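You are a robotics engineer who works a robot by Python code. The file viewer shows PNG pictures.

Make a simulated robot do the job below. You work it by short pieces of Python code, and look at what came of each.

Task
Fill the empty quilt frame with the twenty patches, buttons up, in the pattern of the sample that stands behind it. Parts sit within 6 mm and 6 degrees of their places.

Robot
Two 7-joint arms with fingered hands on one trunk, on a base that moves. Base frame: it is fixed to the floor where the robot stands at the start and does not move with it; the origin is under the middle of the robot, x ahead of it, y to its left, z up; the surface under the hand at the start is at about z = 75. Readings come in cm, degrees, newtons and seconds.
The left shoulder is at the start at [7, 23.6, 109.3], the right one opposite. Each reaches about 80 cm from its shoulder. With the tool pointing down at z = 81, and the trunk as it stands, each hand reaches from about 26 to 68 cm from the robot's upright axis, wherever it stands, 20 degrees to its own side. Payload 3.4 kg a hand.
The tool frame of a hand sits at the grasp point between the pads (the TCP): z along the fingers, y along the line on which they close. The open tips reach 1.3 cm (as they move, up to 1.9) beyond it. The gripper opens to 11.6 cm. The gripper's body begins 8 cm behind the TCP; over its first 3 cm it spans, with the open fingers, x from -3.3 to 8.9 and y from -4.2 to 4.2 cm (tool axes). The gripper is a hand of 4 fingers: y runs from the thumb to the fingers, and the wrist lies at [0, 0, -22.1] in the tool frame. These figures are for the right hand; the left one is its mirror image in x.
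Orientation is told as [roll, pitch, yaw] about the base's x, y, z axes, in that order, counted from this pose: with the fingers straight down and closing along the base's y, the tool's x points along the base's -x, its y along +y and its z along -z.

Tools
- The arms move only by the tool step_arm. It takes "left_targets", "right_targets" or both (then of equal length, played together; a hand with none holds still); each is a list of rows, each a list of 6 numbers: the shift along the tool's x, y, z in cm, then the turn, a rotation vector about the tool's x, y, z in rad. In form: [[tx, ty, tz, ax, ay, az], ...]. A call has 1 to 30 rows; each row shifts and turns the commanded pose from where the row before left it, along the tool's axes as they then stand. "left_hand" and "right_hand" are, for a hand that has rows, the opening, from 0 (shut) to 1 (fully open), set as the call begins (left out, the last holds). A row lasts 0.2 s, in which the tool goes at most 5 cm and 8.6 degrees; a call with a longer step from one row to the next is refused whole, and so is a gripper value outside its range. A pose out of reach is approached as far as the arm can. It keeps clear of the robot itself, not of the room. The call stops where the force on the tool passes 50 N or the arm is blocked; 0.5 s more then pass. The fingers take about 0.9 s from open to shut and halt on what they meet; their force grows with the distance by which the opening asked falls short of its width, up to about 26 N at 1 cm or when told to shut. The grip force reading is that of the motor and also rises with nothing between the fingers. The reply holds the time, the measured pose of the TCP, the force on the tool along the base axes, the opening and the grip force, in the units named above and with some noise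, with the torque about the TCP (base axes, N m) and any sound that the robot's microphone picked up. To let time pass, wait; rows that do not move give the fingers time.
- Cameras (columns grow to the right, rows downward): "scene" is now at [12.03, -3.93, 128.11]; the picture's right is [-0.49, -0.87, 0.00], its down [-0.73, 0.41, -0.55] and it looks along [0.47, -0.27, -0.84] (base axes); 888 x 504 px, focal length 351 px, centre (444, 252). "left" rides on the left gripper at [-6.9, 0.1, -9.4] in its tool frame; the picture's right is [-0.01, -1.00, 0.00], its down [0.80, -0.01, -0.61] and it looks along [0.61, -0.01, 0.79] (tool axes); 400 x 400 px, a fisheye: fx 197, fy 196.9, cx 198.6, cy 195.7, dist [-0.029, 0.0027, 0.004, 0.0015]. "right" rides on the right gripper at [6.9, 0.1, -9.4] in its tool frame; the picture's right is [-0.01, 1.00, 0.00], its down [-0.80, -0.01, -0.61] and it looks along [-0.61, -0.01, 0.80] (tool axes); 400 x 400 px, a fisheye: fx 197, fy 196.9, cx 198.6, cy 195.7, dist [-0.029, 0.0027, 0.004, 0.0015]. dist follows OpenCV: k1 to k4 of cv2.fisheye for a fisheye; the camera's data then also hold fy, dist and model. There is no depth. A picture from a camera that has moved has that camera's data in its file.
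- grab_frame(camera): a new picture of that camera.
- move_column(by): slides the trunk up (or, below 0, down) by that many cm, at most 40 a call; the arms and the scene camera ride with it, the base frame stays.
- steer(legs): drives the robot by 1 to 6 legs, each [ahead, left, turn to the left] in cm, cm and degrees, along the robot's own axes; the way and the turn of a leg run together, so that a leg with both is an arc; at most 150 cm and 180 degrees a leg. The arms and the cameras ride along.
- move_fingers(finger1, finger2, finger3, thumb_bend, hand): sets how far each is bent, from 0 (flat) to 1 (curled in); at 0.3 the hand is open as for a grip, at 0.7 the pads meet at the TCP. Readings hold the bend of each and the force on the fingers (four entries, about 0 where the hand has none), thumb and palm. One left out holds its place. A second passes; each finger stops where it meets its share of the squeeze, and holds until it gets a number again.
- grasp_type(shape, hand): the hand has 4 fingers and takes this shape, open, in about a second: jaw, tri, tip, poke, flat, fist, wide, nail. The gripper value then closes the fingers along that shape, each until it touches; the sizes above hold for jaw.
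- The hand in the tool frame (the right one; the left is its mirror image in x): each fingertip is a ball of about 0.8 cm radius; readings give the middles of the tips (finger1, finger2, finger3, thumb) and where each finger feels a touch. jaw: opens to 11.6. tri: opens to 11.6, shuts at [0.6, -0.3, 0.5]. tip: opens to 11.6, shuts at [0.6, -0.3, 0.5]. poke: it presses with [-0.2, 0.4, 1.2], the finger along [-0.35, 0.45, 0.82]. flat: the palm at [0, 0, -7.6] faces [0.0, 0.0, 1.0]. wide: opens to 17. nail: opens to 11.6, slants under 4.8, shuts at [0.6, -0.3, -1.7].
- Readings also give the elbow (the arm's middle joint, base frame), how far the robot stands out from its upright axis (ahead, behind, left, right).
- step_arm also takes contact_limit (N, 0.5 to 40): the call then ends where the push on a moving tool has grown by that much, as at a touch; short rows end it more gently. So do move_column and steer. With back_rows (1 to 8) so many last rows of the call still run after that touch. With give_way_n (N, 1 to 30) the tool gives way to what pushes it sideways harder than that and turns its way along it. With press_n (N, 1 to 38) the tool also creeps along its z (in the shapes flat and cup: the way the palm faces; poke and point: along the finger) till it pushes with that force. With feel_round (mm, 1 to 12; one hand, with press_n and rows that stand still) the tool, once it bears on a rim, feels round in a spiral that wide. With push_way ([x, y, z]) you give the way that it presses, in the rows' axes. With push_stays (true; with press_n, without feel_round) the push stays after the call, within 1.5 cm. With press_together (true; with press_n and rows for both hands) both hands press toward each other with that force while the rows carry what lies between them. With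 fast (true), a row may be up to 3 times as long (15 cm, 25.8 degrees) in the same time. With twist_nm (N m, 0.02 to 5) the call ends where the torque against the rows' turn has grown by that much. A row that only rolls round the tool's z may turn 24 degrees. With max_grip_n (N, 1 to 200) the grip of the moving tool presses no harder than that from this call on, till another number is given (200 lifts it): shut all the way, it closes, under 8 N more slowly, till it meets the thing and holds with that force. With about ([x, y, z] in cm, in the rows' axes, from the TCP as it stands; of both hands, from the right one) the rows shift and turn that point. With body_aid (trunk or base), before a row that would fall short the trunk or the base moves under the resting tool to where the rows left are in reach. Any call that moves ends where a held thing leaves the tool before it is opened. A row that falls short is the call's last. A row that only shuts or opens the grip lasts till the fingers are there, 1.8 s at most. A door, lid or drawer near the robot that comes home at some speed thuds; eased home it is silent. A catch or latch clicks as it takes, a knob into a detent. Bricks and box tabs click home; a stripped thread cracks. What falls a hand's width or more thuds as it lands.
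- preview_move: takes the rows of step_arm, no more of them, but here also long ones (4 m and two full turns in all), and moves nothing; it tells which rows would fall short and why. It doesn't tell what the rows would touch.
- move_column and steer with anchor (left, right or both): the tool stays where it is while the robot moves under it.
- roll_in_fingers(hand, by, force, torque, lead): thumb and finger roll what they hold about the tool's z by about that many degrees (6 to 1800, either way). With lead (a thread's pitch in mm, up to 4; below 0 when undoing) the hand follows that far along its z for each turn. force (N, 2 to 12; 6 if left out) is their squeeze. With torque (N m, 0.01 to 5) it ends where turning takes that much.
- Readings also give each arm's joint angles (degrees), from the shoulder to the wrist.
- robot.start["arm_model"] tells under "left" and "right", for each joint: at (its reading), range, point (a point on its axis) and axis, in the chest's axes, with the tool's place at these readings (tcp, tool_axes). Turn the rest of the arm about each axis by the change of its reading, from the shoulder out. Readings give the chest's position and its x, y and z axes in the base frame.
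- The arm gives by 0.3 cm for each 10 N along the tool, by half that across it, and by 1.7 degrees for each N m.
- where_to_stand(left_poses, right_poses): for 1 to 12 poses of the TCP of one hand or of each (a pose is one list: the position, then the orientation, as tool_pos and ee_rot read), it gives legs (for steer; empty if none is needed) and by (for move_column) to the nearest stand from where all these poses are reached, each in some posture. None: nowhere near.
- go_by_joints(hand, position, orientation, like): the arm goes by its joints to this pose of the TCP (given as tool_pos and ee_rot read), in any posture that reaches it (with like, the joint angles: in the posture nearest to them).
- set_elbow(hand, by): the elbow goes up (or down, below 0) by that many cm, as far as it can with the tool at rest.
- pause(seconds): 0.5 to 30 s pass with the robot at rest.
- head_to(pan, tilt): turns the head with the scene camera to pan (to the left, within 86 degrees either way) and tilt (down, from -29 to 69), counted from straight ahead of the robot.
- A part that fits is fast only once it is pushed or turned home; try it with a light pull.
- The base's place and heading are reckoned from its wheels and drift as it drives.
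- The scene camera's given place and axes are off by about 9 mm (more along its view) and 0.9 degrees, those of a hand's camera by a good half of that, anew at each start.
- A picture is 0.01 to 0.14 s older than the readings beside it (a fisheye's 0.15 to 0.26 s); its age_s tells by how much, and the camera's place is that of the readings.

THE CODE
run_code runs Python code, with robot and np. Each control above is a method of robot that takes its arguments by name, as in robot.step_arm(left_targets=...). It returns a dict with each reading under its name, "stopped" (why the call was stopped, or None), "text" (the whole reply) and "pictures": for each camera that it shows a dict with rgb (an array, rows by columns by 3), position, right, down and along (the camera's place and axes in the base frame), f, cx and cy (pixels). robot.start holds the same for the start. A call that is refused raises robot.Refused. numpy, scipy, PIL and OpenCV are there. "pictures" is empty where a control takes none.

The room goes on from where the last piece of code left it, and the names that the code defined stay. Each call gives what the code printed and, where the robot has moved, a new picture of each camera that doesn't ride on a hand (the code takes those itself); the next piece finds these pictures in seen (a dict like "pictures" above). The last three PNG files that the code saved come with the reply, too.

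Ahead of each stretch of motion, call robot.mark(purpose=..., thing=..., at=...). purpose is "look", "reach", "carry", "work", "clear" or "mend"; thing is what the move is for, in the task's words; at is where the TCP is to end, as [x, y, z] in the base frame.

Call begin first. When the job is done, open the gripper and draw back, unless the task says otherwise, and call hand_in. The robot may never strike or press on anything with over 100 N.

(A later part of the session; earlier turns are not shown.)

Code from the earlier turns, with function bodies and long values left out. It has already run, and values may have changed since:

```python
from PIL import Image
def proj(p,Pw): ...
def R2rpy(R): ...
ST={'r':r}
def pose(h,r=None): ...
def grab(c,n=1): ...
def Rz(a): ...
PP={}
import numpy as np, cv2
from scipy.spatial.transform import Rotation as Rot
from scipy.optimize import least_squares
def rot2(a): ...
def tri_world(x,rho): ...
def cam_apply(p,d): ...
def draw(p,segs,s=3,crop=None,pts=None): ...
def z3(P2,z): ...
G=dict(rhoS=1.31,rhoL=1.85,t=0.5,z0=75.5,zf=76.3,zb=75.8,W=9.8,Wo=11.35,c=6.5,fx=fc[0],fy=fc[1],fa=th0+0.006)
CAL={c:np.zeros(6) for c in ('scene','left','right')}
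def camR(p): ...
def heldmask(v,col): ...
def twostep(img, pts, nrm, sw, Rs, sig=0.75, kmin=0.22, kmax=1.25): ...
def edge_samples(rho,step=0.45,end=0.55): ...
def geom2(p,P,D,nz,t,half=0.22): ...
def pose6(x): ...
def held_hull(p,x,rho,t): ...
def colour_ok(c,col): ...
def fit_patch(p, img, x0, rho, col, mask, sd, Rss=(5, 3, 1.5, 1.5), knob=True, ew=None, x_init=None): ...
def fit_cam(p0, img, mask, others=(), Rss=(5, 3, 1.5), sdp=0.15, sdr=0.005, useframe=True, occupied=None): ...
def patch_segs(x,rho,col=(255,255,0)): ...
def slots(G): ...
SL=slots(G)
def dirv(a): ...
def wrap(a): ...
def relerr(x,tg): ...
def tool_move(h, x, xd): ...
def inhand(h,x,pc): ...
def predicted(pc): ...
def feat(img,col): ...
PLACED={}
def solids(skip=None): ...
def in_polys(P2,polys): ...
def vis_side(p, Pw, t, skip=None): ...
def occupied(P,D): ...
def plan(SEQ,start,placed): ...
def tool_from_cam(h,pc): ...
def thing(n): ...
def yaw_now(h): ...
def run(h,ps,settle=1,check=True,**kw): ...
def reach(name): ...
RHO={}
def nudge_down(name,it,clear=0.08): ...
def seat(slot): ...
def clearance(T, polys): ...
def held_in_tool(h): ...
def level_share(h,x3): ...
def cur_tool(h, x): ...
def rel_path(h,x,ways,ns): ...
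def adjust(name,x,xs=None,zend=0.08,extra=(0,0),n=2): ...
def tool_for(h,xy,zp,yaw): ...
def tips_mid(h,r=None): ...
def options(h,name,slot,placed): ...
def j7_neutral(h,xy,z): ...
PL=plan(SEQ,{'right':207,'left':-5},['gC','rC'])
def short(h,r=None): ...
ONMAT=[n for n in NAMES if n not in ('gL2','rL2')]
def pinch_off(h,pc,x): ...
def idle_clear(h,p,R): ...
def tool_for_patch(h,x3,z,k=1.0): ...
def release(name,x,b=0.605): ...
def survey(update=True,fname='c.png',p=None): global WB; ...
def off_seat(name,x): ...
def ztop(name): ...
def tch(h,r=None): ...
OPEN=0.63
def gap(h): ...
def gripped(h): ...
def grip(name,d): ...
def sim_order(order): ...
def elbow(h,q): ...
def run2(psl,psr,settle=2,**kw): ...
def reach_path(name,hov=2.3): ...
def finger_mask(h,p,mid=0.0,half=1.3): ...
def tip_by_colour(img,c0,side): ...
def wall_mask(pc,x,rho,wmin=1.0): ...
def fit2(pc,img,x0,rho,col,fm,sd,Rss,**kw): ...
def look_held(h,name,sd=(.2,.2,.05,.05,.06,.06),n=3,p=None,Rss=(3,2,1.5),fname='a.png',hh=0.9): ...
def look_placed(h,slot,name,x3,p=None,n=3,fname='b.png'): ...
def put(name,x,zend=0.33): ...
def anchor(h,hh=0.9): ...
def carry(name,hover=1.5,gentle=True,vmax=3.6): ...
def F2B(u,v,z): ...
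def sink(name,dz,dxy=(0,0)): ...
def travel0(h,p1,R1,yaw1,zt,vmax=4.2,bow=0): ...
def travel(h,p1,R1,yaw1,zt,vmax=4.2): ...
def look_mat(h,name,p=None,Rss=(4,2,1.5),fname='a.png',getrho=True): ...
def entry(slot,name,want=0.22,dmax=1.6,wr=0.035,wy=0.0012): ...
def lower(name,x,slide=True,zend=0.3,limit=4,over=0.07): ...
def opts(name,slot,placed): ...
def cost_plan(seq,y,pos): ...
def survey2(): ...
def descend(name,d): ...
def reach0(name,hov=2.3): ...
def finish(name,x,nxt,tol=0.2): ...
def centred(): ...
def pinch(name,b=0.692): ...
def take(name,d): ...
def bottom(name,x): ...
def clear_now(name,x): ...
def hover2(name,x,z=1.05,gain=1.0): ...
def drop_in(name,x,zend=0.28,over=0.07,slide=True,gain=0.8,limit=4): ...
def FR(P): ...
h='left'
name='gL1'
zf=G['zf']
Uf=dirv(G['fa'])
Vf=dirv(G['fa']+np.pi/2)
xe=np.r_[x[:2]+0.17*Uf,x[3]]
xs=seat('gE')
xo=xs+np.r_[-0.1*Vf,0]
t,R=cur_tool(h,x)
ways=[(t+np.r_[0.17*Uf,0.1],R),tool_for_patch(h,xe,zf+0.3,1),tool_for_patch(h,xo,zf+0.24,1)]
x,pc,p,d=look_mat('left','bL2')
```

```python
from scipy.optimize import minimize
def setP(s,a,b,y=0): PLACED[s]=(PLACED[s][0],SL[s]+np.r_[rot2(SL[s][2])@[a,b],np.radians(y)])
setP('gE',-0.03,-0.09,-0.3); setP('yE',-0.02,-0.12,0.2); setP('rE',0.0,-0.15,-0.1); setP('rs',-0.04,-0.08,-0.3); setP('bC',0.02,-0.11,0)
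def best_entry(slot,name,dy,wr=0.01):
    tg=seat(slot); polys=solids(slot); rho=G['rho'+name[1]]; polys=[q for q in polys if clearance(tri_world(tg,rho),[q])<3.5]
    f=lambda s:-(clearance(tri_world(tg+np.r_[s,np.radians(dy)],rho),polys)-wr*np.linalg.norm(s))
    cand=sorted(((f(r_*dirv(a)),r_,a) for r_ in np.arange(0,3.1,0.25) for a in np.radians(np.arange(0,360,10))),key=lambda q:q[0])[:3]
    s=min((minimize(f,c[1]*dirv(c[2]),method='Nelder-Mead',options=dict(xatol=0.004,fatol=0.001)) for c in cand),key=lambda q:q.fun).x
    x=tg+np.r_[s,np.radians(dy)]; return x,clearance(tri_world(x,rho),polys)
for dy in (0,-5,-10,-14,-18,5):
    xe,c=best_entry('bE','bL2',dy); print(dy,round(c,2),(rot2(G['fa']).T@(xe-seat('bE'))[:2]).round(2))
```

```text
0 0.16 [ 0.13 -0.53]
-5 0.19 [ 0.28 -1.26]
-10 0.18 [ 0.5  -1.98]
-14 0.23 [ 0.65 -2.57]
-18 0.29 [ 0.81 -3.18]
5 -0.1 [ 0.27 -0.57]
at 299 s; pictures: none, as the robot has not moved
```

```python
ENT={}; entry_old=entry
def entry(slot,name): return ENT[slot] if slot in ENT else entry_old(slot,name)
ENT['bE']=best_entry('bE','bL2',-15); xe=ENT['bE'][0]; xs=seat('bE')
print([round(clearance(tri_world(xe+(xs-xe)*s,G['rhoL']),solids('bE')),2) for s in np.linspace(0,1,9)])
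x,pc,p=take('bL2',d); print(clear_now('bL2',x))
```

```text
[np.float64(0.24), np.float64(0.19), np.float64(0.13), np.float64(0.08), np.float64(0.03), np.float64(-0.01), np.float64(-0.06), np.float64(-0.1), np.float64(-0.13)]
t 300.3 [55.76, 8.0, 78.74] [0.1, -11.9, 34.3] F [1.33, 0.74, 5.25] tips [1.86, 2.21, 0.69] [1.86, -1.87, 0.6] ff [6.2, 0.0] q [94, 66, -124, 108, -112, 62, 9]
cam 11 [-0.05 -0.06  0.07] 0.13 | patch [7, 11, 6] 0.24 moved [ 0.04 -0.06] 0.0 rho 1.894 | from pinch [ 0.15 -0.13 -1.15]
t 301.7 [55.73, 7.84, 78.73] [0.1, -11.9, 34.2] F [1.28, 1.13, 5.47] tips [1.86, 2.31, 0.76] [1.91, -1.21, 0.6] ff [5.5, 2.0] q [94, 66, -124, 108, -112, 62, 9]
touch [[0.46, 0.28, 0.8], [-0.17, 0.7, 0.04]]
t 302.2 [55.71, 7.85, 78.73] [0.1, -11.9, 34.3] F [1.5, -0.6, 2.9] tips [1.86, 2.31, 0.76] [1.89, -1.2, 0.46] ff [4.8, 2.2] q [94, 66, -124, 108, -112, 62, 9]
touch [[0.43, 0.32, 0.79], [-0.19, 0.73, 0.07]]
t 303.1 [55.59, 7.89, 78.74] [0.0, -11.8, 34.4] F [1.5, -0.77, 2.57] tips [1.9, 2.51, 0.64] [1.93, -0.93, 0.46] ff [3.0, 1.4] q [94, 66, -124, 108, -112, 62, 9]
touch [[0.38, 0.14, 0.85], [-0.19, 0.68, 0.12]]
STOPPED stopped in row 2 (left hand): the held thing left the tool; the commanded pose is now the measured one
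t 304.3 [55.74, 7.99, 78.61] [-0.1, -11.8, 34.4] F [0.6, -0.2, -0.4] tips [1.91, 2.52, 0.71] [1.89, -1.01, 0.35] ff [0.1, 0.0] q [94, 66, -124, 108, -112, 62, 9]
touch None
t 305.6 [55.74, 7.99, 78.61] [-0.1, -11.8, 34.4] F [0.03, 0.02, -0.06] tips [1.95, 1.58, 0.55] [1.94, -1.04, 0.51] ff [1.3, 1.1] q [94, 66, -124, 108, -112, 62, 9]
touch [[-0.24, -0.66, 0.15], [-0.21, 0.63, -0.06]]
t 306.2 [55.63, 7.89, 78.81] [-0.1, -11.8, 34.4] F [0.2, 0.8, 0.2] tips [1.95, 1.58, 0.55] [1.95, -0.94, 0.5] ff [1.8, 2.0] q [94, 67, -124, 108, -112, 62, 9]
touch [[-0.23, -0.64, 0.21], [-0.28, 0.57, -0.08]]
cam 8 [-0.01 -0.1   0.06] 0.09 | patch [7, 16, 5] 0.27 moved [-0.15  0.29] 1.5 rho 1.894 | from pinch [ 0.22 -0.03 -1.16]
Traceback (most recent call last):
  File "code148", line 5, in <module>
    x,pc,p=take('bL2',d); print(clear_now('bL2',x))
           ~~~~^^^^^^^^^
  File "code136", line 14, in take
    assert gripped(h) and ST['fitok'] and ST['it'][2]>-1.27 and abs(ST['it'][0])<0.2
           ^^^^^^^^^^^^^^^^^^^^^^^^^^^^^^^^^^^^^^^^^^^^^^^^^^^^^^^^^^^^^^^^^^^^^^^^^
AssertionError
at 306 s; pictures: scene, a.png
```

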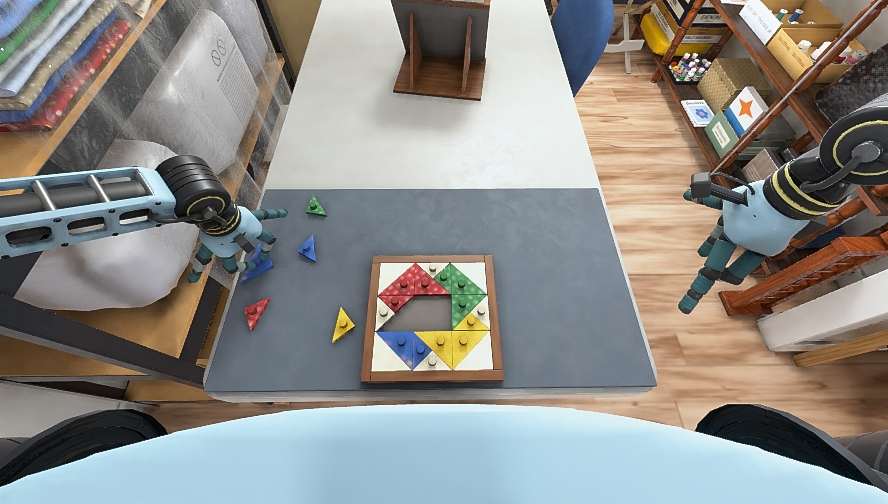

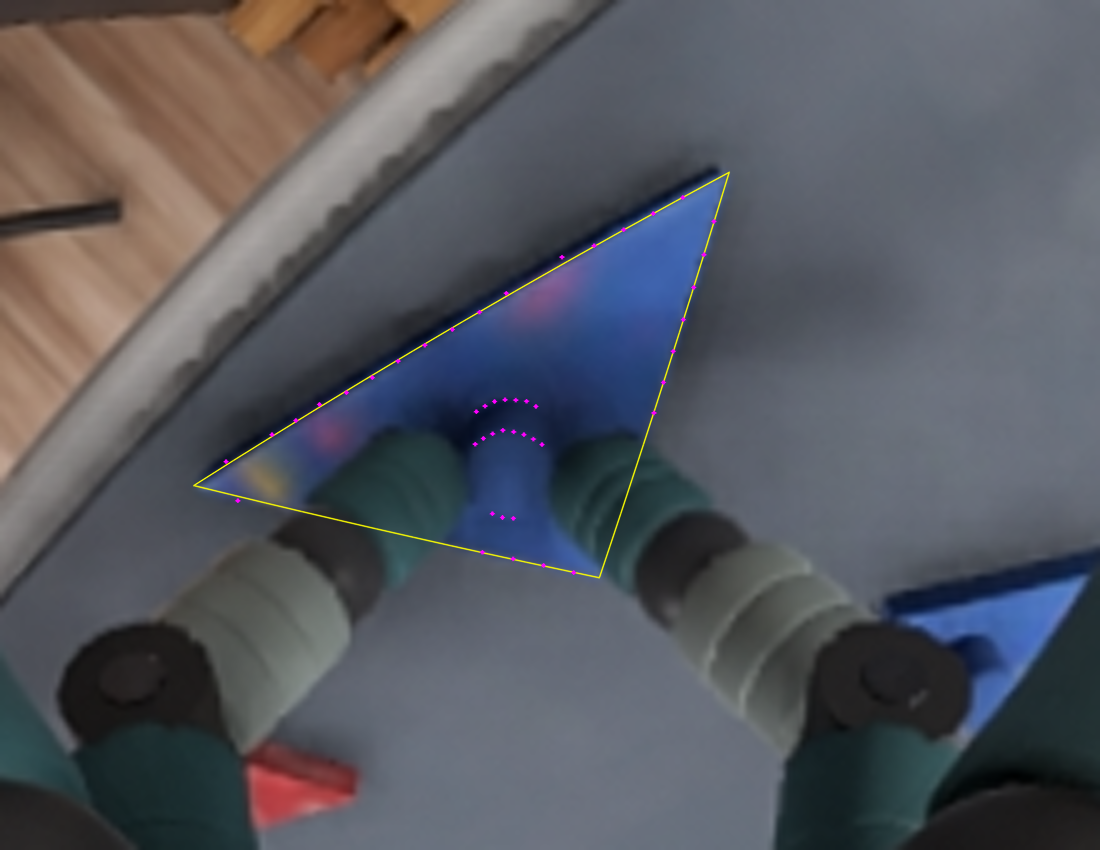

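```python
h='left'; name='bL2'
robot.mark(purpose='mend',thing=thing(name),at=[float(q) for q in pose(h)[0]])
r=ST['r']=robot.move_fingers(finger2=OPEN,finger3=OPEN,hand=h); short(h)
x,pc,p,d=look_mat(h,name,getrho=False)
```

```text
t 307.6 [55.63, 7.91, 78.83] [-0.1, -11.8, 34.4] F [0.08, -0.02, 0.12] tips [1.94, 2.05, 0.63] [1.88, -1.69, 0.5] ff [0.0, 0.0] q [94, 67, -124, 108, -112, 62, 9]
cam 10 [-0.01 -0.13  0.05] 0.06 | patch [8, 12, 5] 0.22 moved [0.04 0.07] -0.1 rho 1.894 | from pinch [ 0.26  0.13 -1.19]
at 308 s; pictures: scene, a.png
```

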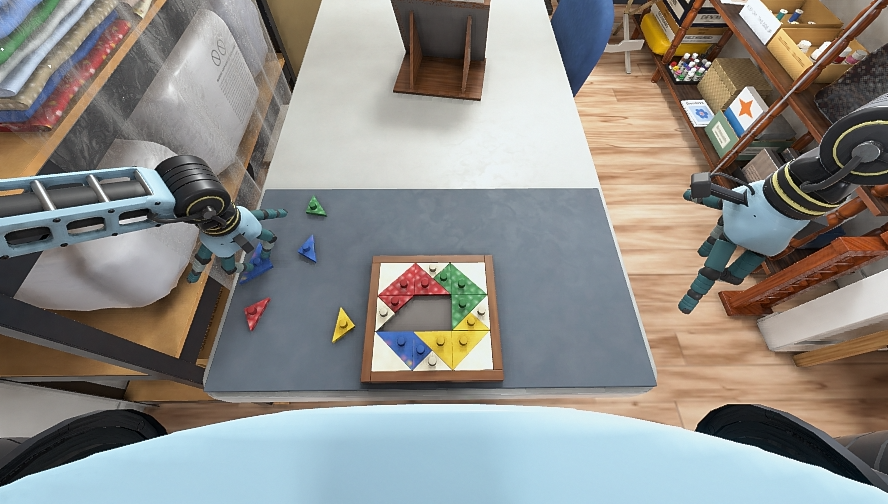

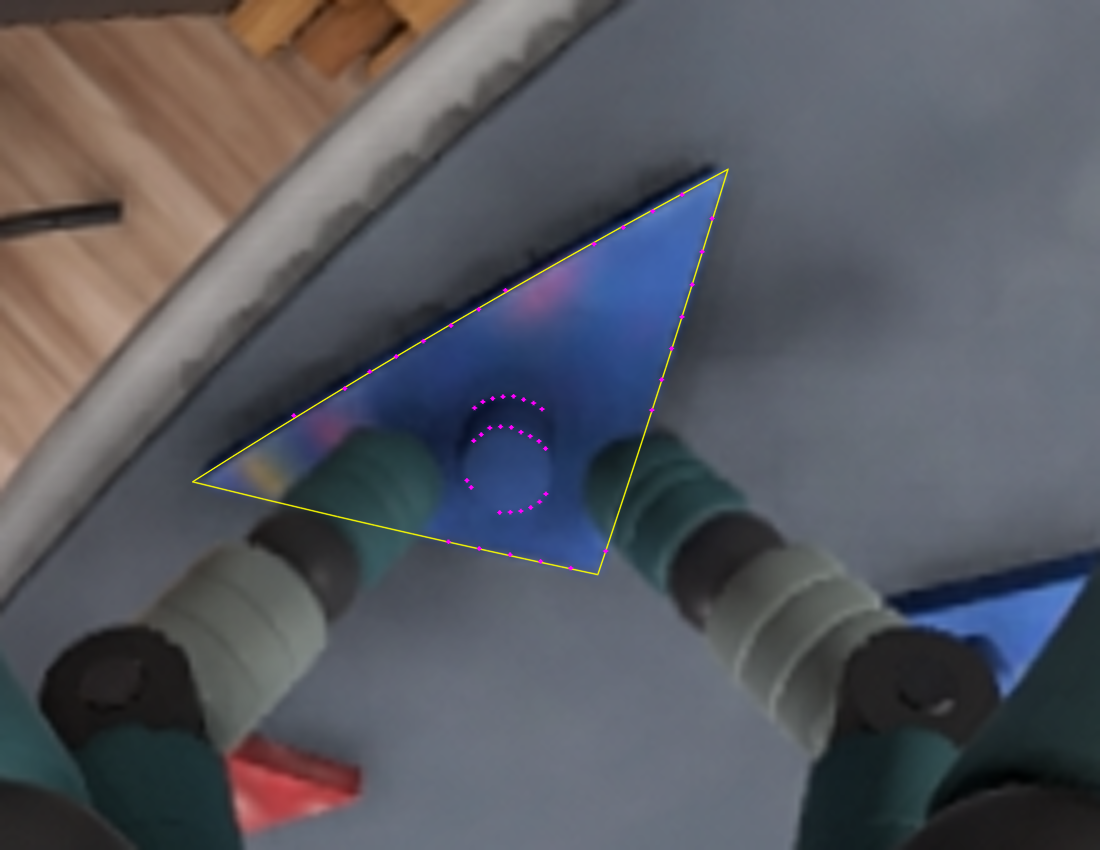

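```python
p0_,Ra=pose(h); dd=Rz(R2rpy(Ra)[2])@np.array([0.24,0.2,-0.02])
r=run(h,[(p0_,Ra),(p0_+dd,Ra)],settle=3,check=False); short(h)
x,pc,p,d=look_mat(h,name,Rss=(3,2,1.5),getrho=False)
if abs(ST['it'][0])<0.14:
    x,pc,p,d=pinch(name); print(gripped(h))
```

```text
t 308.5 [55.73, 8.26, 78.79] [-0.1, -11.8, 34.4] F [-0.06, -0.04, 0.03] tips [1.94, 2.05, 0.63] [1.86, -1.8, 0.42] ff [0.1, 0.0] q [94, 67, -124, 108, -112, 62, 8]
cam 10 [-0.01 -0.07  0.11] 0.19 | patch [8, 12, 5] 0.29 moved [0.04 0.02] 0.2 rho 1.894 | from pinch [ 0.06 -0.01 -1.24]
t 309.8 [55.71, 8.26, 78.81] [-0.1, -11.8, 34.4] F [-0.23, 0.32, 0.22] tips [1.88, 1.34, 0.64] [1.95, -1.36, 0.6] ff [2.1, 2.0] q [94, 67, -124, 108, -112, 62, 8]
touch [[0.0, -0.64, -0.01], [-0.15, 0.73, -0.02]]
cam 9 [-0.01 -0.08  0.12] 0.21 | patch [7, 15, 4] 0.22 moved [ 0.05 -0.06] -0.3 rho 1.894 | from pinch [ 0.07  0.02 -1.24]
True
at 310 s; pictures: scene, a.png
```

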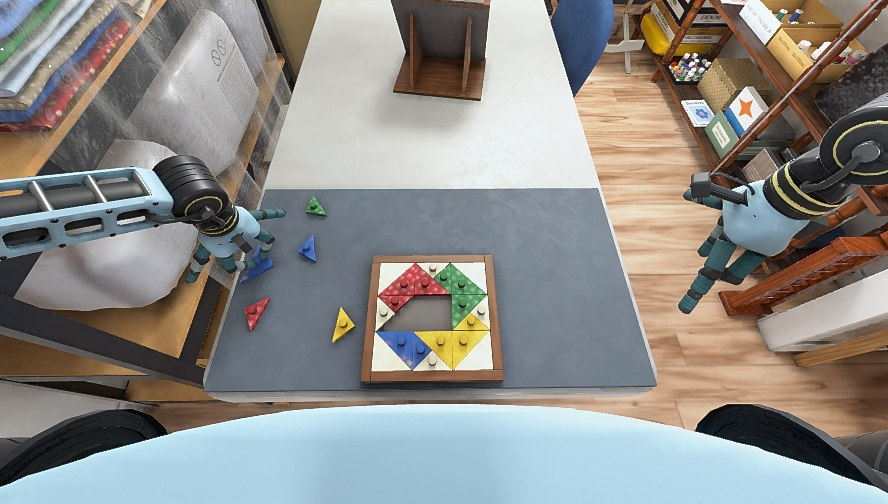

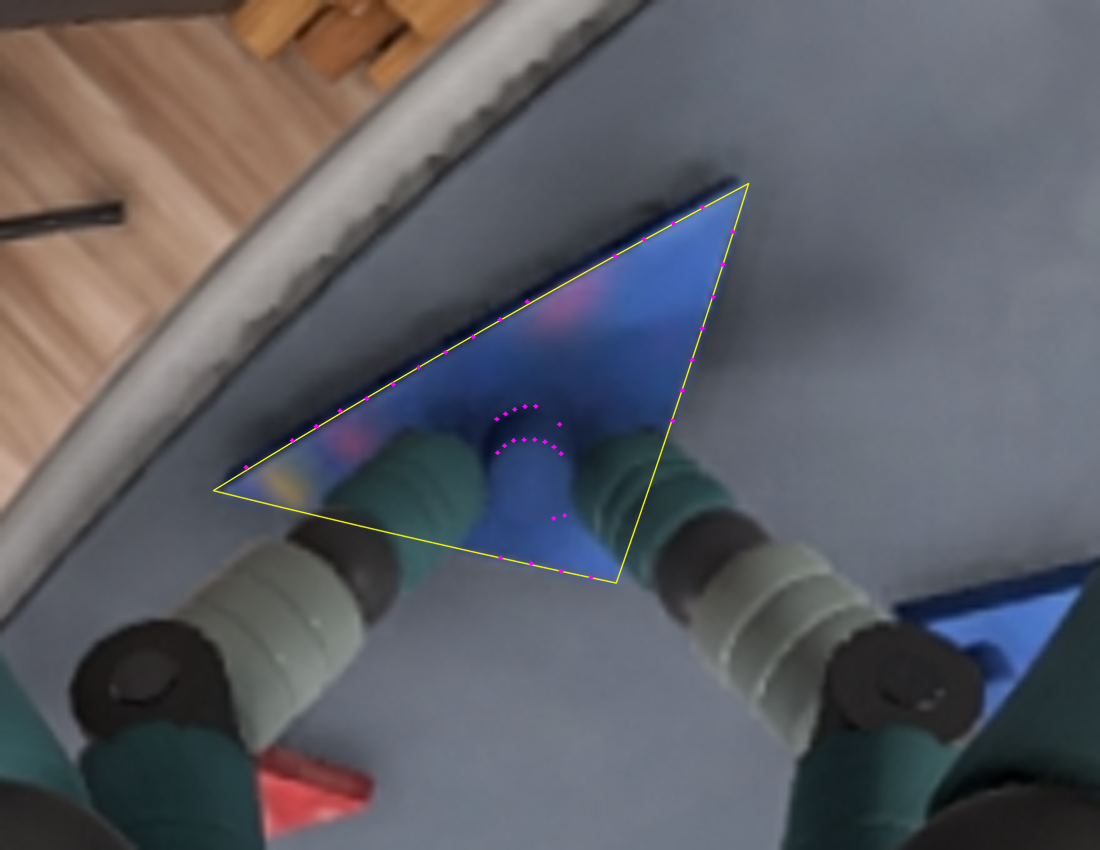

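```python
look_held_base=look_held
def look_held(h,name,**kw):
    kw.setdefault('hh',ST.get('hh',1.0)); out=look_held_base(h,name,**kw); return out
def set_hh(h):
    f=np.array(ST['r'][h+'_fingertips']); ST['hh']=float(np.clip(-ST['it'][2]-0.8*(f[1:3,2].mean()-0.59)-0.09,0.97,1.12)); print('hh',round(ST['hh'],2))
set_hh('left')
x,pc,p=carry('bL2',hover=1.35); print(tch('left'),clear_now('bL2',x)); print(FR(bottom('bL2',x)).round(2))
```

```text
hh 1.12
STOPPED stopped in row 10 (left hand): the held thing left the tool; the commanded pose is now the measured one
t 312.2 [47.4, -4.44, 82.62] [0.2, -12.0, 11.1] F [0.1, 0.0, 0.1] tips [1.96, 0.84, 0.48] [1.97, -0.87, 0.53] ff [0.0, 0.0] q [96, 55, -121, 127, -116, 70, 14]
aim [ 37.49 -19.94  80.9 ] 14 rows; entry offset [-0.06 -2.66] -15 clear 0.24 level 1
Traceback (most recent call last):
  File "code151", line 7, in <module>
    x,pc,p=carry('bL2',hover=1.35); print(tch('left'),clear_now('bL2',x)); print(FR(bottom('bL2',x)).round(2))
           ~~~~~^^^^^^^^^^^^^^^^^^
  File "code118", line 9, in carry
    if r['stopped']: ST['yaw_'+h]=yaw_now(h); raise RuntimeError('stopped')
                                              ^^^^^^^^^^^^^^^^^^^^^^^^^^^^^
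RuntimeError: stopped
at 312 s; pictures: scene
```

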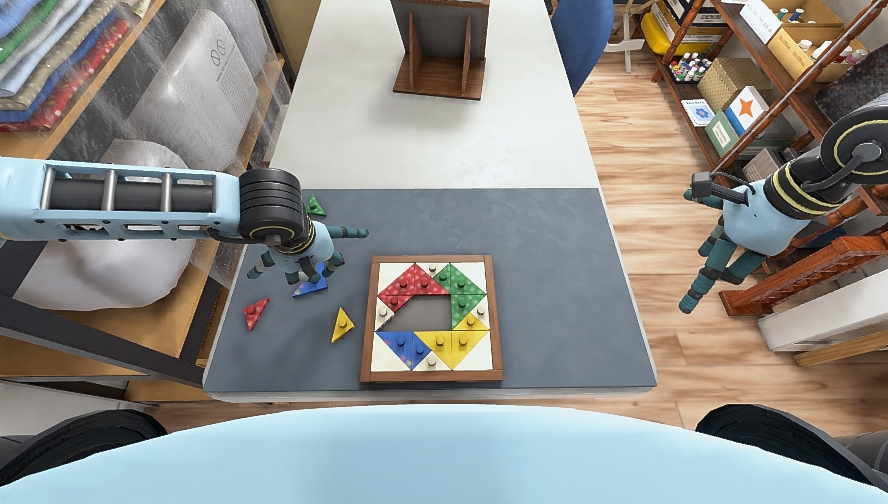

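```python
robot.mark(purpose='mend',thing='large blue patch that slipped onto the mat',at=[47.5,-2.0,78.6])
r=ST['r']=robot.move_fingers(finger2=OPEN,finger3=OPEN,hand='left'); short('left')
ST['yaw_left']=yaw_now('left')
p=grab('left',4); p0=cam_apply(p,CAL['left'])
Image.fromarray(draw(p0,[(z3(tri_world(PP[n],G['rho'+n[1]]),G['z0']+G['t']),(255,0,255)) for n in ONMAT],3,(0,0,400,320))).save('a.png'); print(ONMAT)
```

```text
t 313.7 [47.56, -4.4, 82.69] [0.3, -12.2, 11.4] F [0.07, -0.02, 0.14] tips [1.9, 1.65, 0.47] [1.92, -1.61, 0.48] ff [0.1, 0.1] q [96, 55, -121, 127, -116, 70, 14]
['gS1', 'bS1', 'rS2', 'yS2']
at 314 s; pictures: scene, a.png
```

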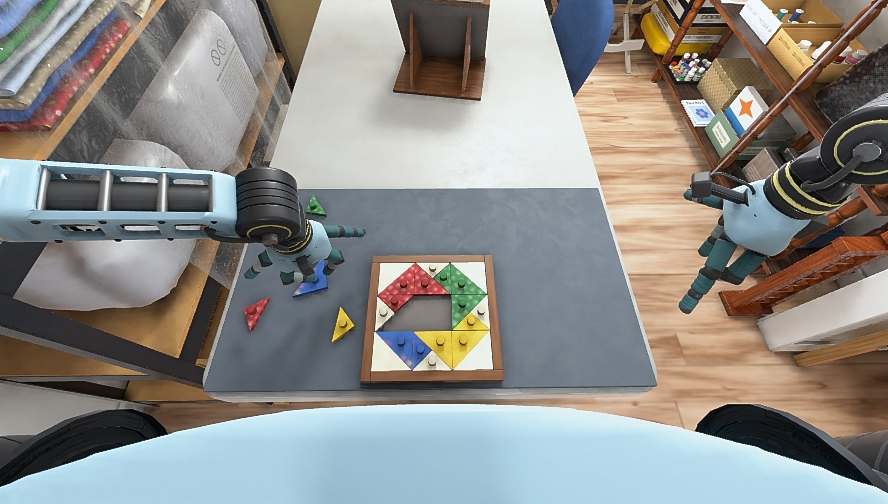

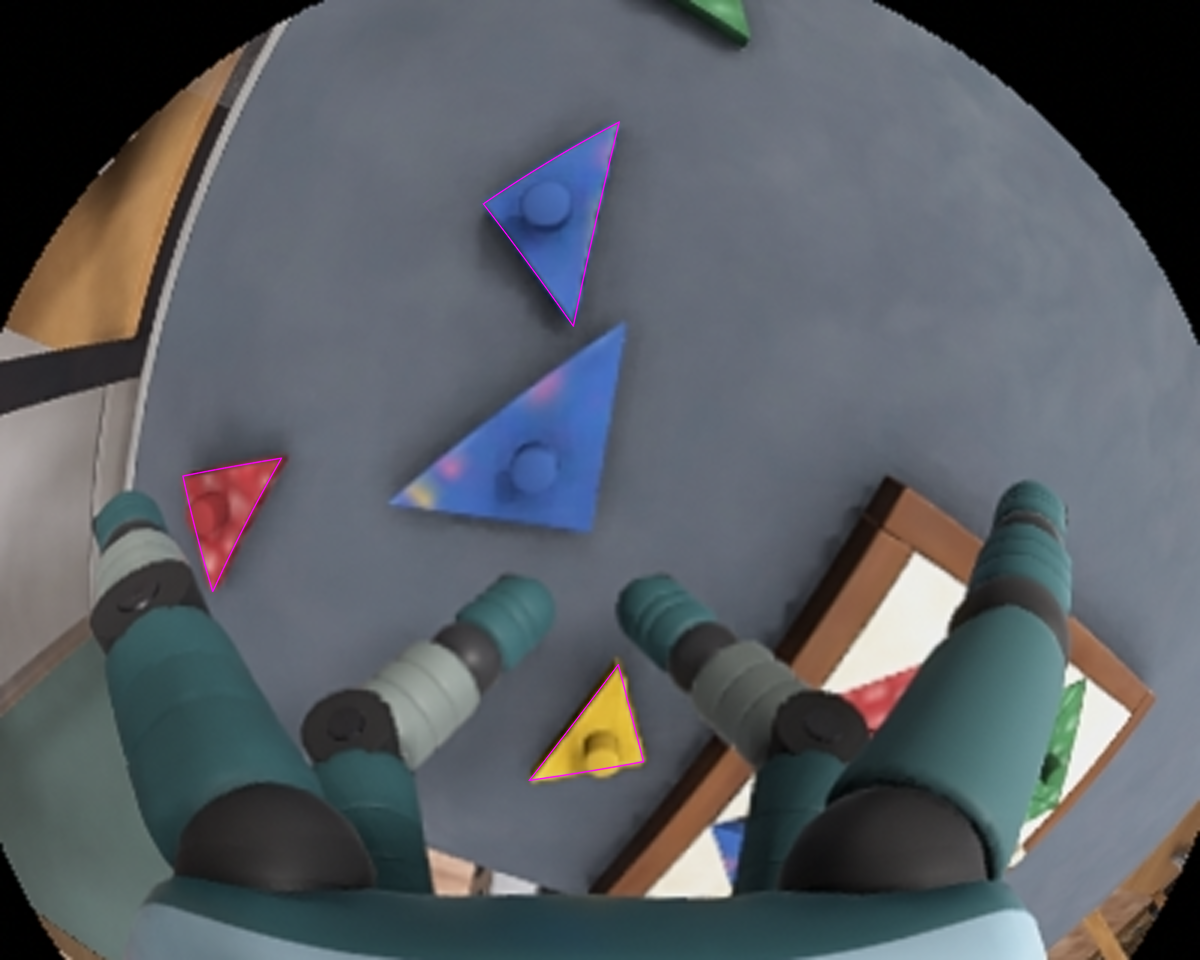

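```python
h='left'; name='bL2'; img=p['rgb'].astype(np.float32); fm=finger_mask(h,p,*tips_mid(h))
pc,ic=fit_cam(p0,img,fm,ONMAT,occupied=occupied); rho=RHO[name]; zt=G['z0']+G['t']; obs=np.array([[590,531],[625,323],[389,503]])/3-0.33
best=min((least_squares(lambda q:(proj(pc,z3(tri_world(q,rho),zt))[0]-obs[o]).ravel(),np.r_[48,-2,y]) for o in ([0,1,2],[0,2,1]) for y in (0,2,4)),key=lambda s:s.cost)
print(best.x,best.cost); PP[name]=np.r_[best.x[:2],wrap(best.x[2])]; ONMAT.append(name)
x,pc,p,d=look_mat(h,name,p=p,getrho=False)
y1=PL[name][3]; y0=y1+np.degrees(wrap(PP[name][2]-SL['bE'][2])); print('pick yaw same offset',y0)
y0=float(y0); PL[name]=('left','bE',y0,y1,PL[name][4])
GRIPZ=1.05; GRIPN=8.5
def centred(): it=ST['it']; return ST['fitok'] and abs(it[0])<0.16 and abs(it[1])<0.3 and -1.13<it[2]<-0.92
p1,R1=tool_for(h,PP[name],zt+2.2,y0); p0_,Ra=pose(h); rv=Rot.from_matrix(Ra.T@R1).as_rotvec()
ps=[(p0_,Ra)]+[(p0_+(p1-p0_)*np.array([a,a,b]),Ra@Rot.from_rotvec(rv*a).as_matrix()) for a,b in ((0.35,0.15),(0.75,0.5),(0.95,0.85),(1,1))]
robot.mark(purpose='mend',thing='large blue patch that slipped onto the mat',at=[float(q) for q in p1-[0,0,1.15]])
r=run(h,ps,settle=3,max_grip_n=GRIPN); short(h); ST['yaw_left']=y0
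x,pc,p,d=look_mat(h,name,getrho=False)
```

```text
[47.81386275 -2.68674122  3.96941566] 1.120137211139432
cam 76 [-0.02 -0.05  0.08] 0.18 | patch [12, 17, 11] 0.11 moved [0.04 0.02] -0.1 rho 1.894 | from pinch [ 2.21  1.55 -5.12]
pick yaw same offset 17.35819852397461
t 315.2 [49.58, -2.22, 79.76] [-0.1, -12.1, 17.6] F [0.12, -0.14, -0.09] tips [1.91, 1.79, 0.46] [1.95, -1.9, 0.46] ff [0.1, 0.0] q [92, 57, -122, 121, -119, 66, 15]
cam 40 [-0.03  0.04  0.01] 0.15 | patch [7, 14, 5] 0.17 moved [-0.01 -0.02] -0.1 rho 1.894 | from pinch [-0.13  0.04 -2.11]
at 315 s; pictures: scene, a.png
```

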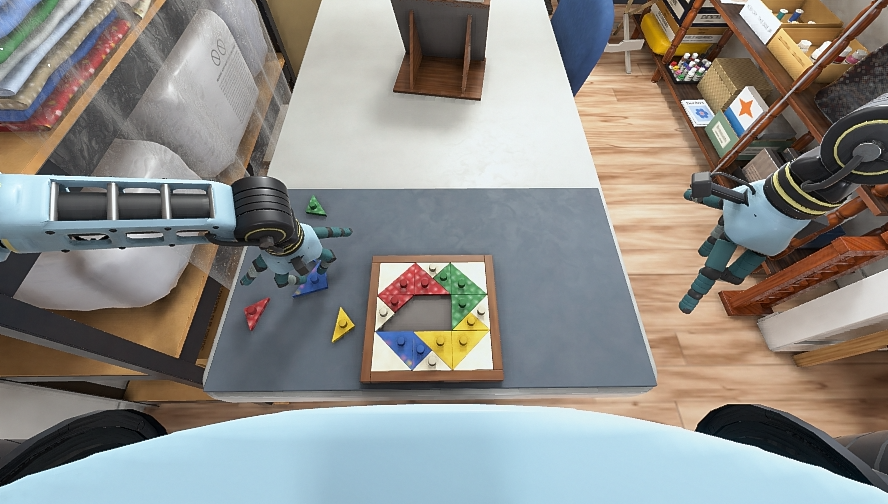

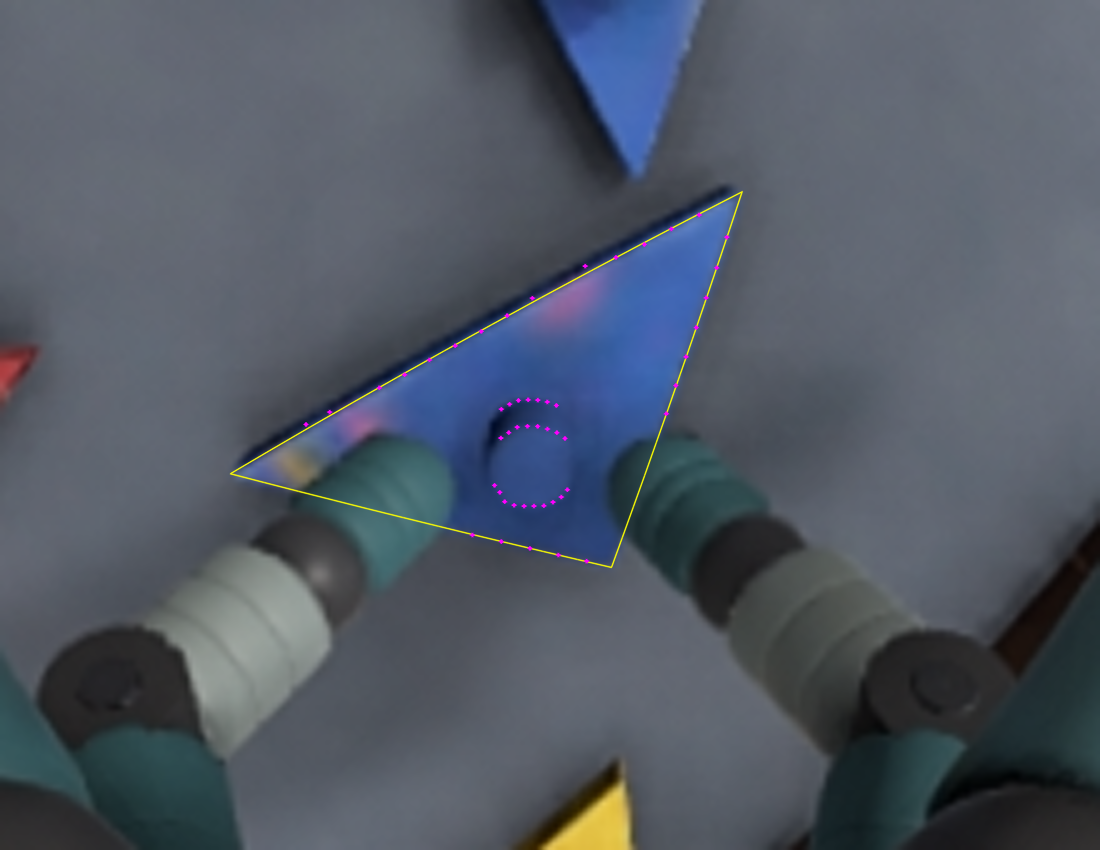

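```python
x,pc,p,d=grip('bL2',d); print(gripped('left'),gap('left'))
```

```text
t 316.5 [49.4, -2.16, 78.73] [-0.1, -12.1, 17.5] F [0.17, -0.09, -0.06] tips [1.91, 1.79, 0.46] [1.95, -1.9, 0.46] ff [0.0, 0.0] q [91, 56, -122, 120, -120, 65, 16]
cam 47 [-0.04 -0.06 -0.  ] 0.16 | patch [7, 14, 5] 0.15 moved [-0.02  0.  ] 0.0 rho 1.894 | from pinch [-0.06 -0.06 -1.19]
t 317.4 [49.5, -2.25, 78.6] [-0.1, -12.1, 17.6] F [-0.24, 0.06, 0.23] tips [1.91, 1.79, 0.46] [1.95, -1.9, 0.46] ff [0.4, 0.1] q [92, 55, -124, 120, -120, 64, 17]
cam 46 [-0.1  -0.08  0.05] 0.15 | patch [7, 14, 5] 0.15 moved [ 0.01 -0.01] 0.0 rho 1.894 | from pinch [-0.08  0.09 -1.05]
t 318.4 [49.4, -2.29, 78.72] [-0.2, -12.0, 17.6] F [-0.05, -0.3, 1.75] tips [1.86, 1.56, 0.66] [1.93, -1.64, 0.76] ff [1.8, 3.7] q [92, 56, -124, 120, -120, 64, 16]
touch [[0.18, -0.67, 0.13], [0.18, -0.24, 0.83]]
t 318.9 [49.39, -2.25, 78.74] [-0.2, -12.0, 17.6] F [-0.5, -0.9, 3.4] tips [1.94, 1.39, 0.55] [1.93, -1.64, 0.76] ff [1.7, 2.7] q [92, 56, -124, 120, -119, 64, 16]
touch [[0.1, -0.54, 0.26], [0.29, -0.26, 0.87]]
t 319.9 [49.32, -2.33, 78.72] [-0.2, -12.0, 17.6] F [-0.02, -0.53, 1.31] tips [1.92, 1.19, 0.44] [1.85, -1.46, 0.59] ff [2.5, 3.1] q [92, 56, -124, 120, -120, 64, 16]
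touch [[-0.04, -0.67, 0.1], [0.26, 0.4, 0.29]]
cam 45 [-0.03 -0.05  0.01] 0.12 | patch [7, 14, 4] 0.16 moved [ 0.01 -0.08] 0.6 rho 1.894 | from pinch [-0.03  0.05 -1.13]
True 2.65
at 320 s; pictures: scene, a.png
```

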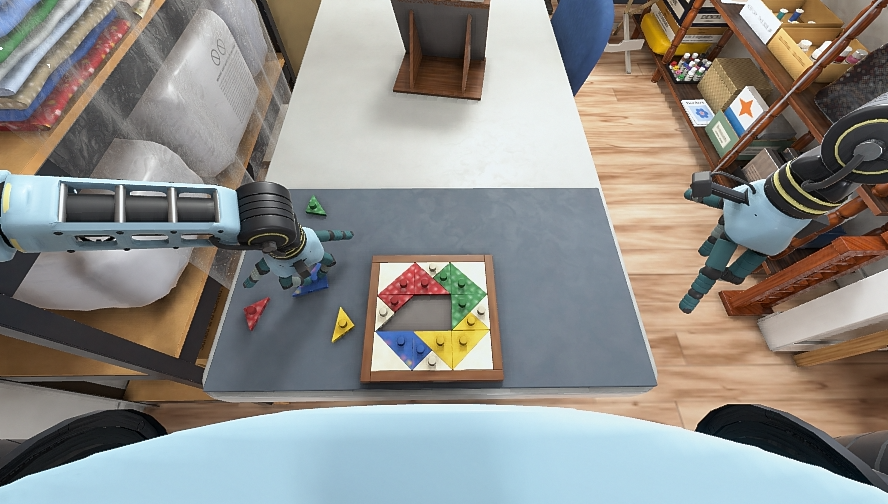

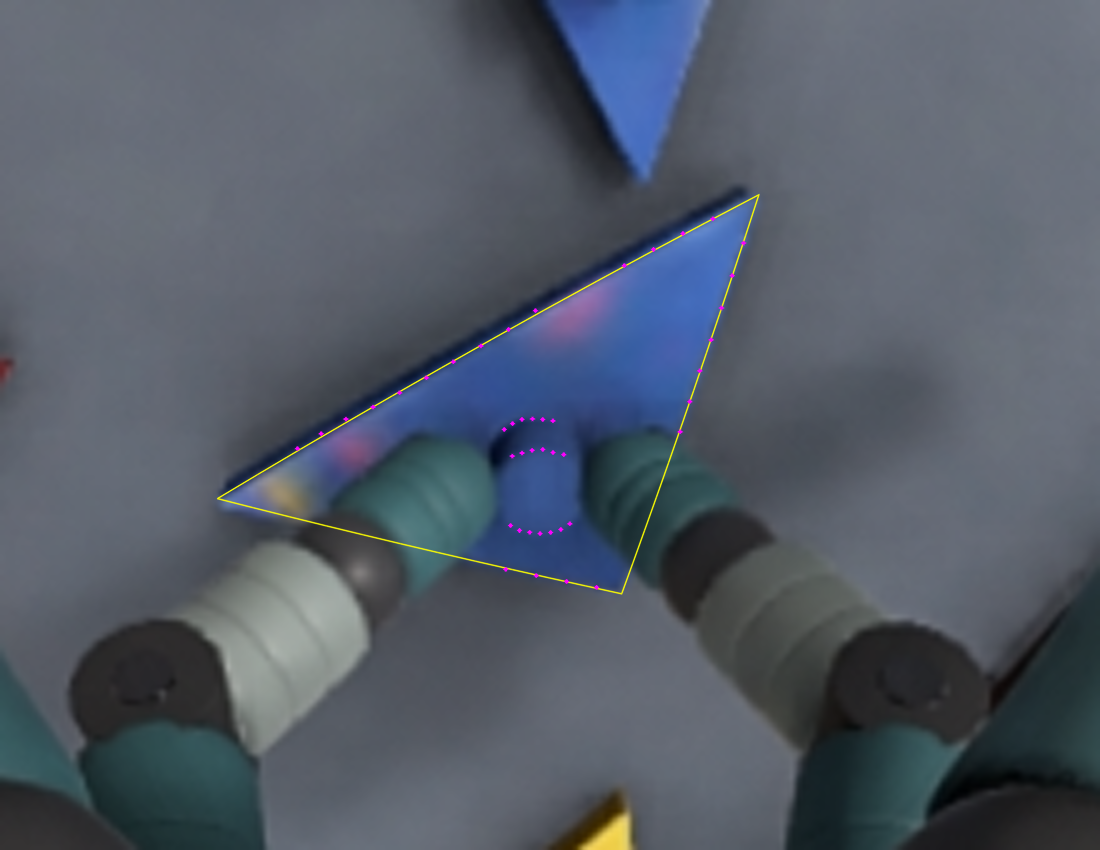

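```python
h='left'; name='bL2'
r=ST['r']=robot.move_fingers(finger2=0.657,finger3=0.657,hand=h); short(h); print(tch(h))
def touch_down(h,dmax=0.35,step=0.05,lim=0.8):
    p0,Ra=pose(h); n=int(round(dmax/step))
    r=run(h,[(p0-[0,0,step*i],Ra) for i in range(n+1)],settle=1,check=False,contact_limit=lim); short(h); print('touch',tch(h),'went',round(p0[2]-pose(h)[0][2],2))
touch_down(h,0.25)
```

```text
t 321.2 [49.33, -2.32, 78.68] [-0.1, -12.0, 17.6] F [-0.18, 0.33, 0.31] tips [1.87, 1.53, 0.57] [1.94, -1.69, 0.5] ff [0.1, 0.0] q [92, 56, -124, 120, -120, 64, 17]
None
STOPPED stopped in row 5 (left hand): the force on the tool changed by as much as was asked; the commanded pose now lies on the row's line, as far along as the tool got
t 322.6 [49.33, -2.26, 78.57] [-0.1, -12.0, 17.6] F [-0.6, -0.4, -0.4] tips [1.85, 1.58, 0.52] [1.91, -1.47, 0.51] ff [0.0, 0.1] q [92, 55, -124, 120, -120, 64, 17]
touch None went 0.11
at 323 s; pictures: scene
```

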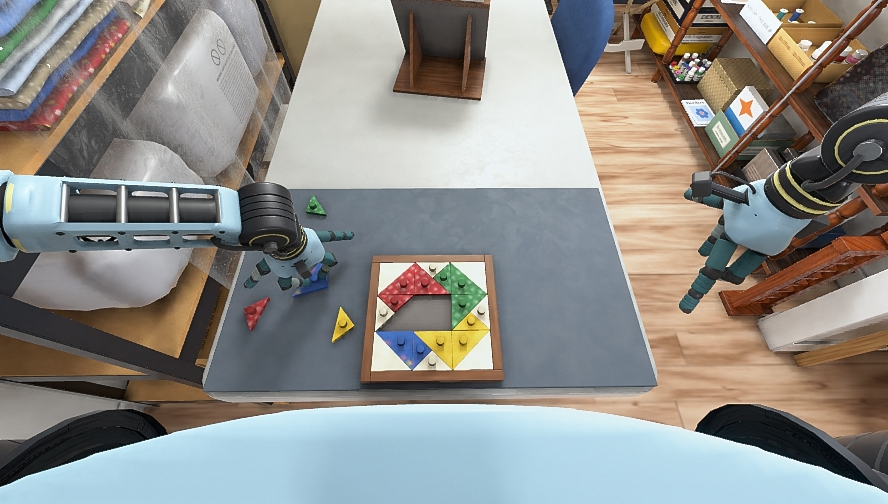

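```python
r=ST['r']=robot.move_fingers(finger2=0.692,finger3=0.692,hand=h); short(h); print(tch(h),gap(h))
x,pc,p,d=look_mat(h,name,Rss=(5,3,1.5),getrho=False)
```

```text
t 324.0 [49.37, -2.33, 78.71] [-0.1, -12.0, 17.6] F [0.03, -0.24, 0.66] tips [1.92, 1.36, 0.67] [1.88, -1.21, 0.65] ff [2.4, 2.4] q [92, 56, -124, 120, -120, 64, 17]
[[0.14, -0.37, 0.22], [-0.12, 0.58, 0.01]] 2.5700000000000003
cam 46 [-0.03 -0.06  0.02] 0.16 | patch [7, 14, 5] 0.18 moved [-0.02  0.2 ] 0.0 rho 1.894 | from pinch [ 0.03  0.04 -1.11]
at 324 s; pictures: scene, a.png
```

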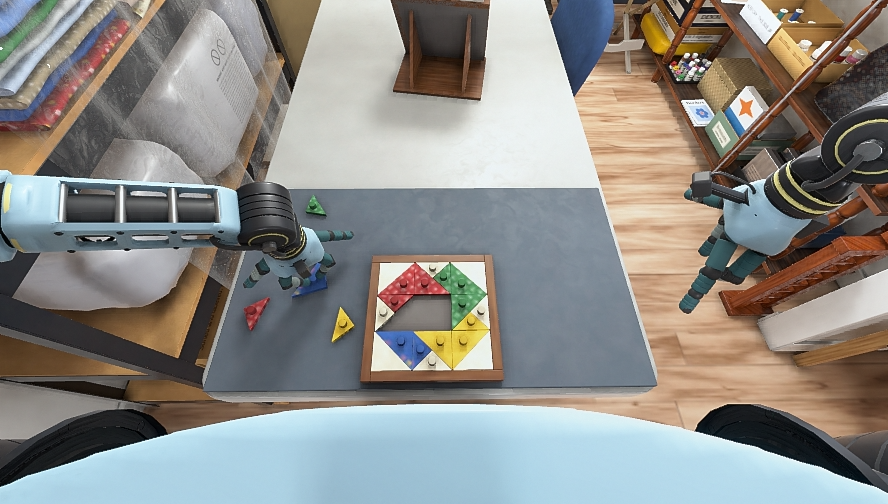

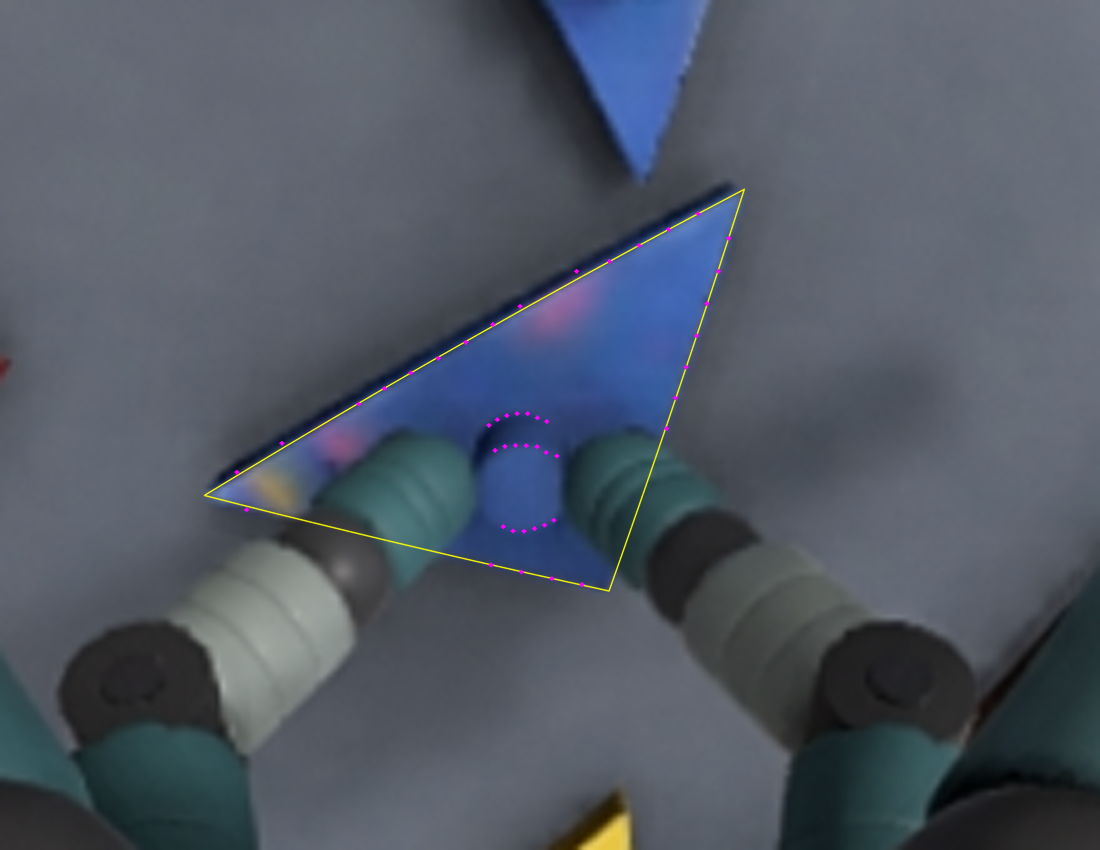

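```python
set_hh('left')
x,pc,p=carry('bL2',hover=1.35,vmax=3.0); print(tch('left'),clear_now('bL2',x)); print(FR(bottom('bL2',x)).round(2))
```

```text
hh 0.97
t 327.8 [37.58, -20.09, 80.7] [-0.2, -11.9, -14.4] F [0.12, 0.15, -0.21] tips [1.99, 1.48, 0.67] [1.95, -1.15, 0.47] ff [2.3, 2.3] q [88, 22, -116, 122, -119, 72, 19]
aim [ 37.5  -20.04  80.78] 12 rows; entry offset [-0.06 -2.66] -15 clear 0.24 level 1
cam 109 [-0.06 -0.07  0.1 ] [ 0.04 -0.04  0.17] 0.16 | patch [7, 13, 5] 0.17 sd [0.02 0.02 0.04] [0.4 1.2 1.1] slip [ 0.07  0.   -0.01] [-1.5  3.  -0.7]
along apex 1.19 across 2.40 z 1.27 yaw -16.4 tilt 3.0 -0.9 | from entry along apex -0.24 across 0.08 z 1.27 yaw -1.4 tilt 3.0 -0.9 in tool [2.   0.17 1.55]
[[-0.24, -0.64, -0.08], [-0.13, 0.67, 0.19]] (-0.03, array([0.62, 0.79, 0.3 ]))
[[-2.87  1.36  0.62]
 [ 3.37 -0.47  0.79]
 [-1.04  7.6   0.3 ]]
at 328 s; pictures: scene, a.png
```

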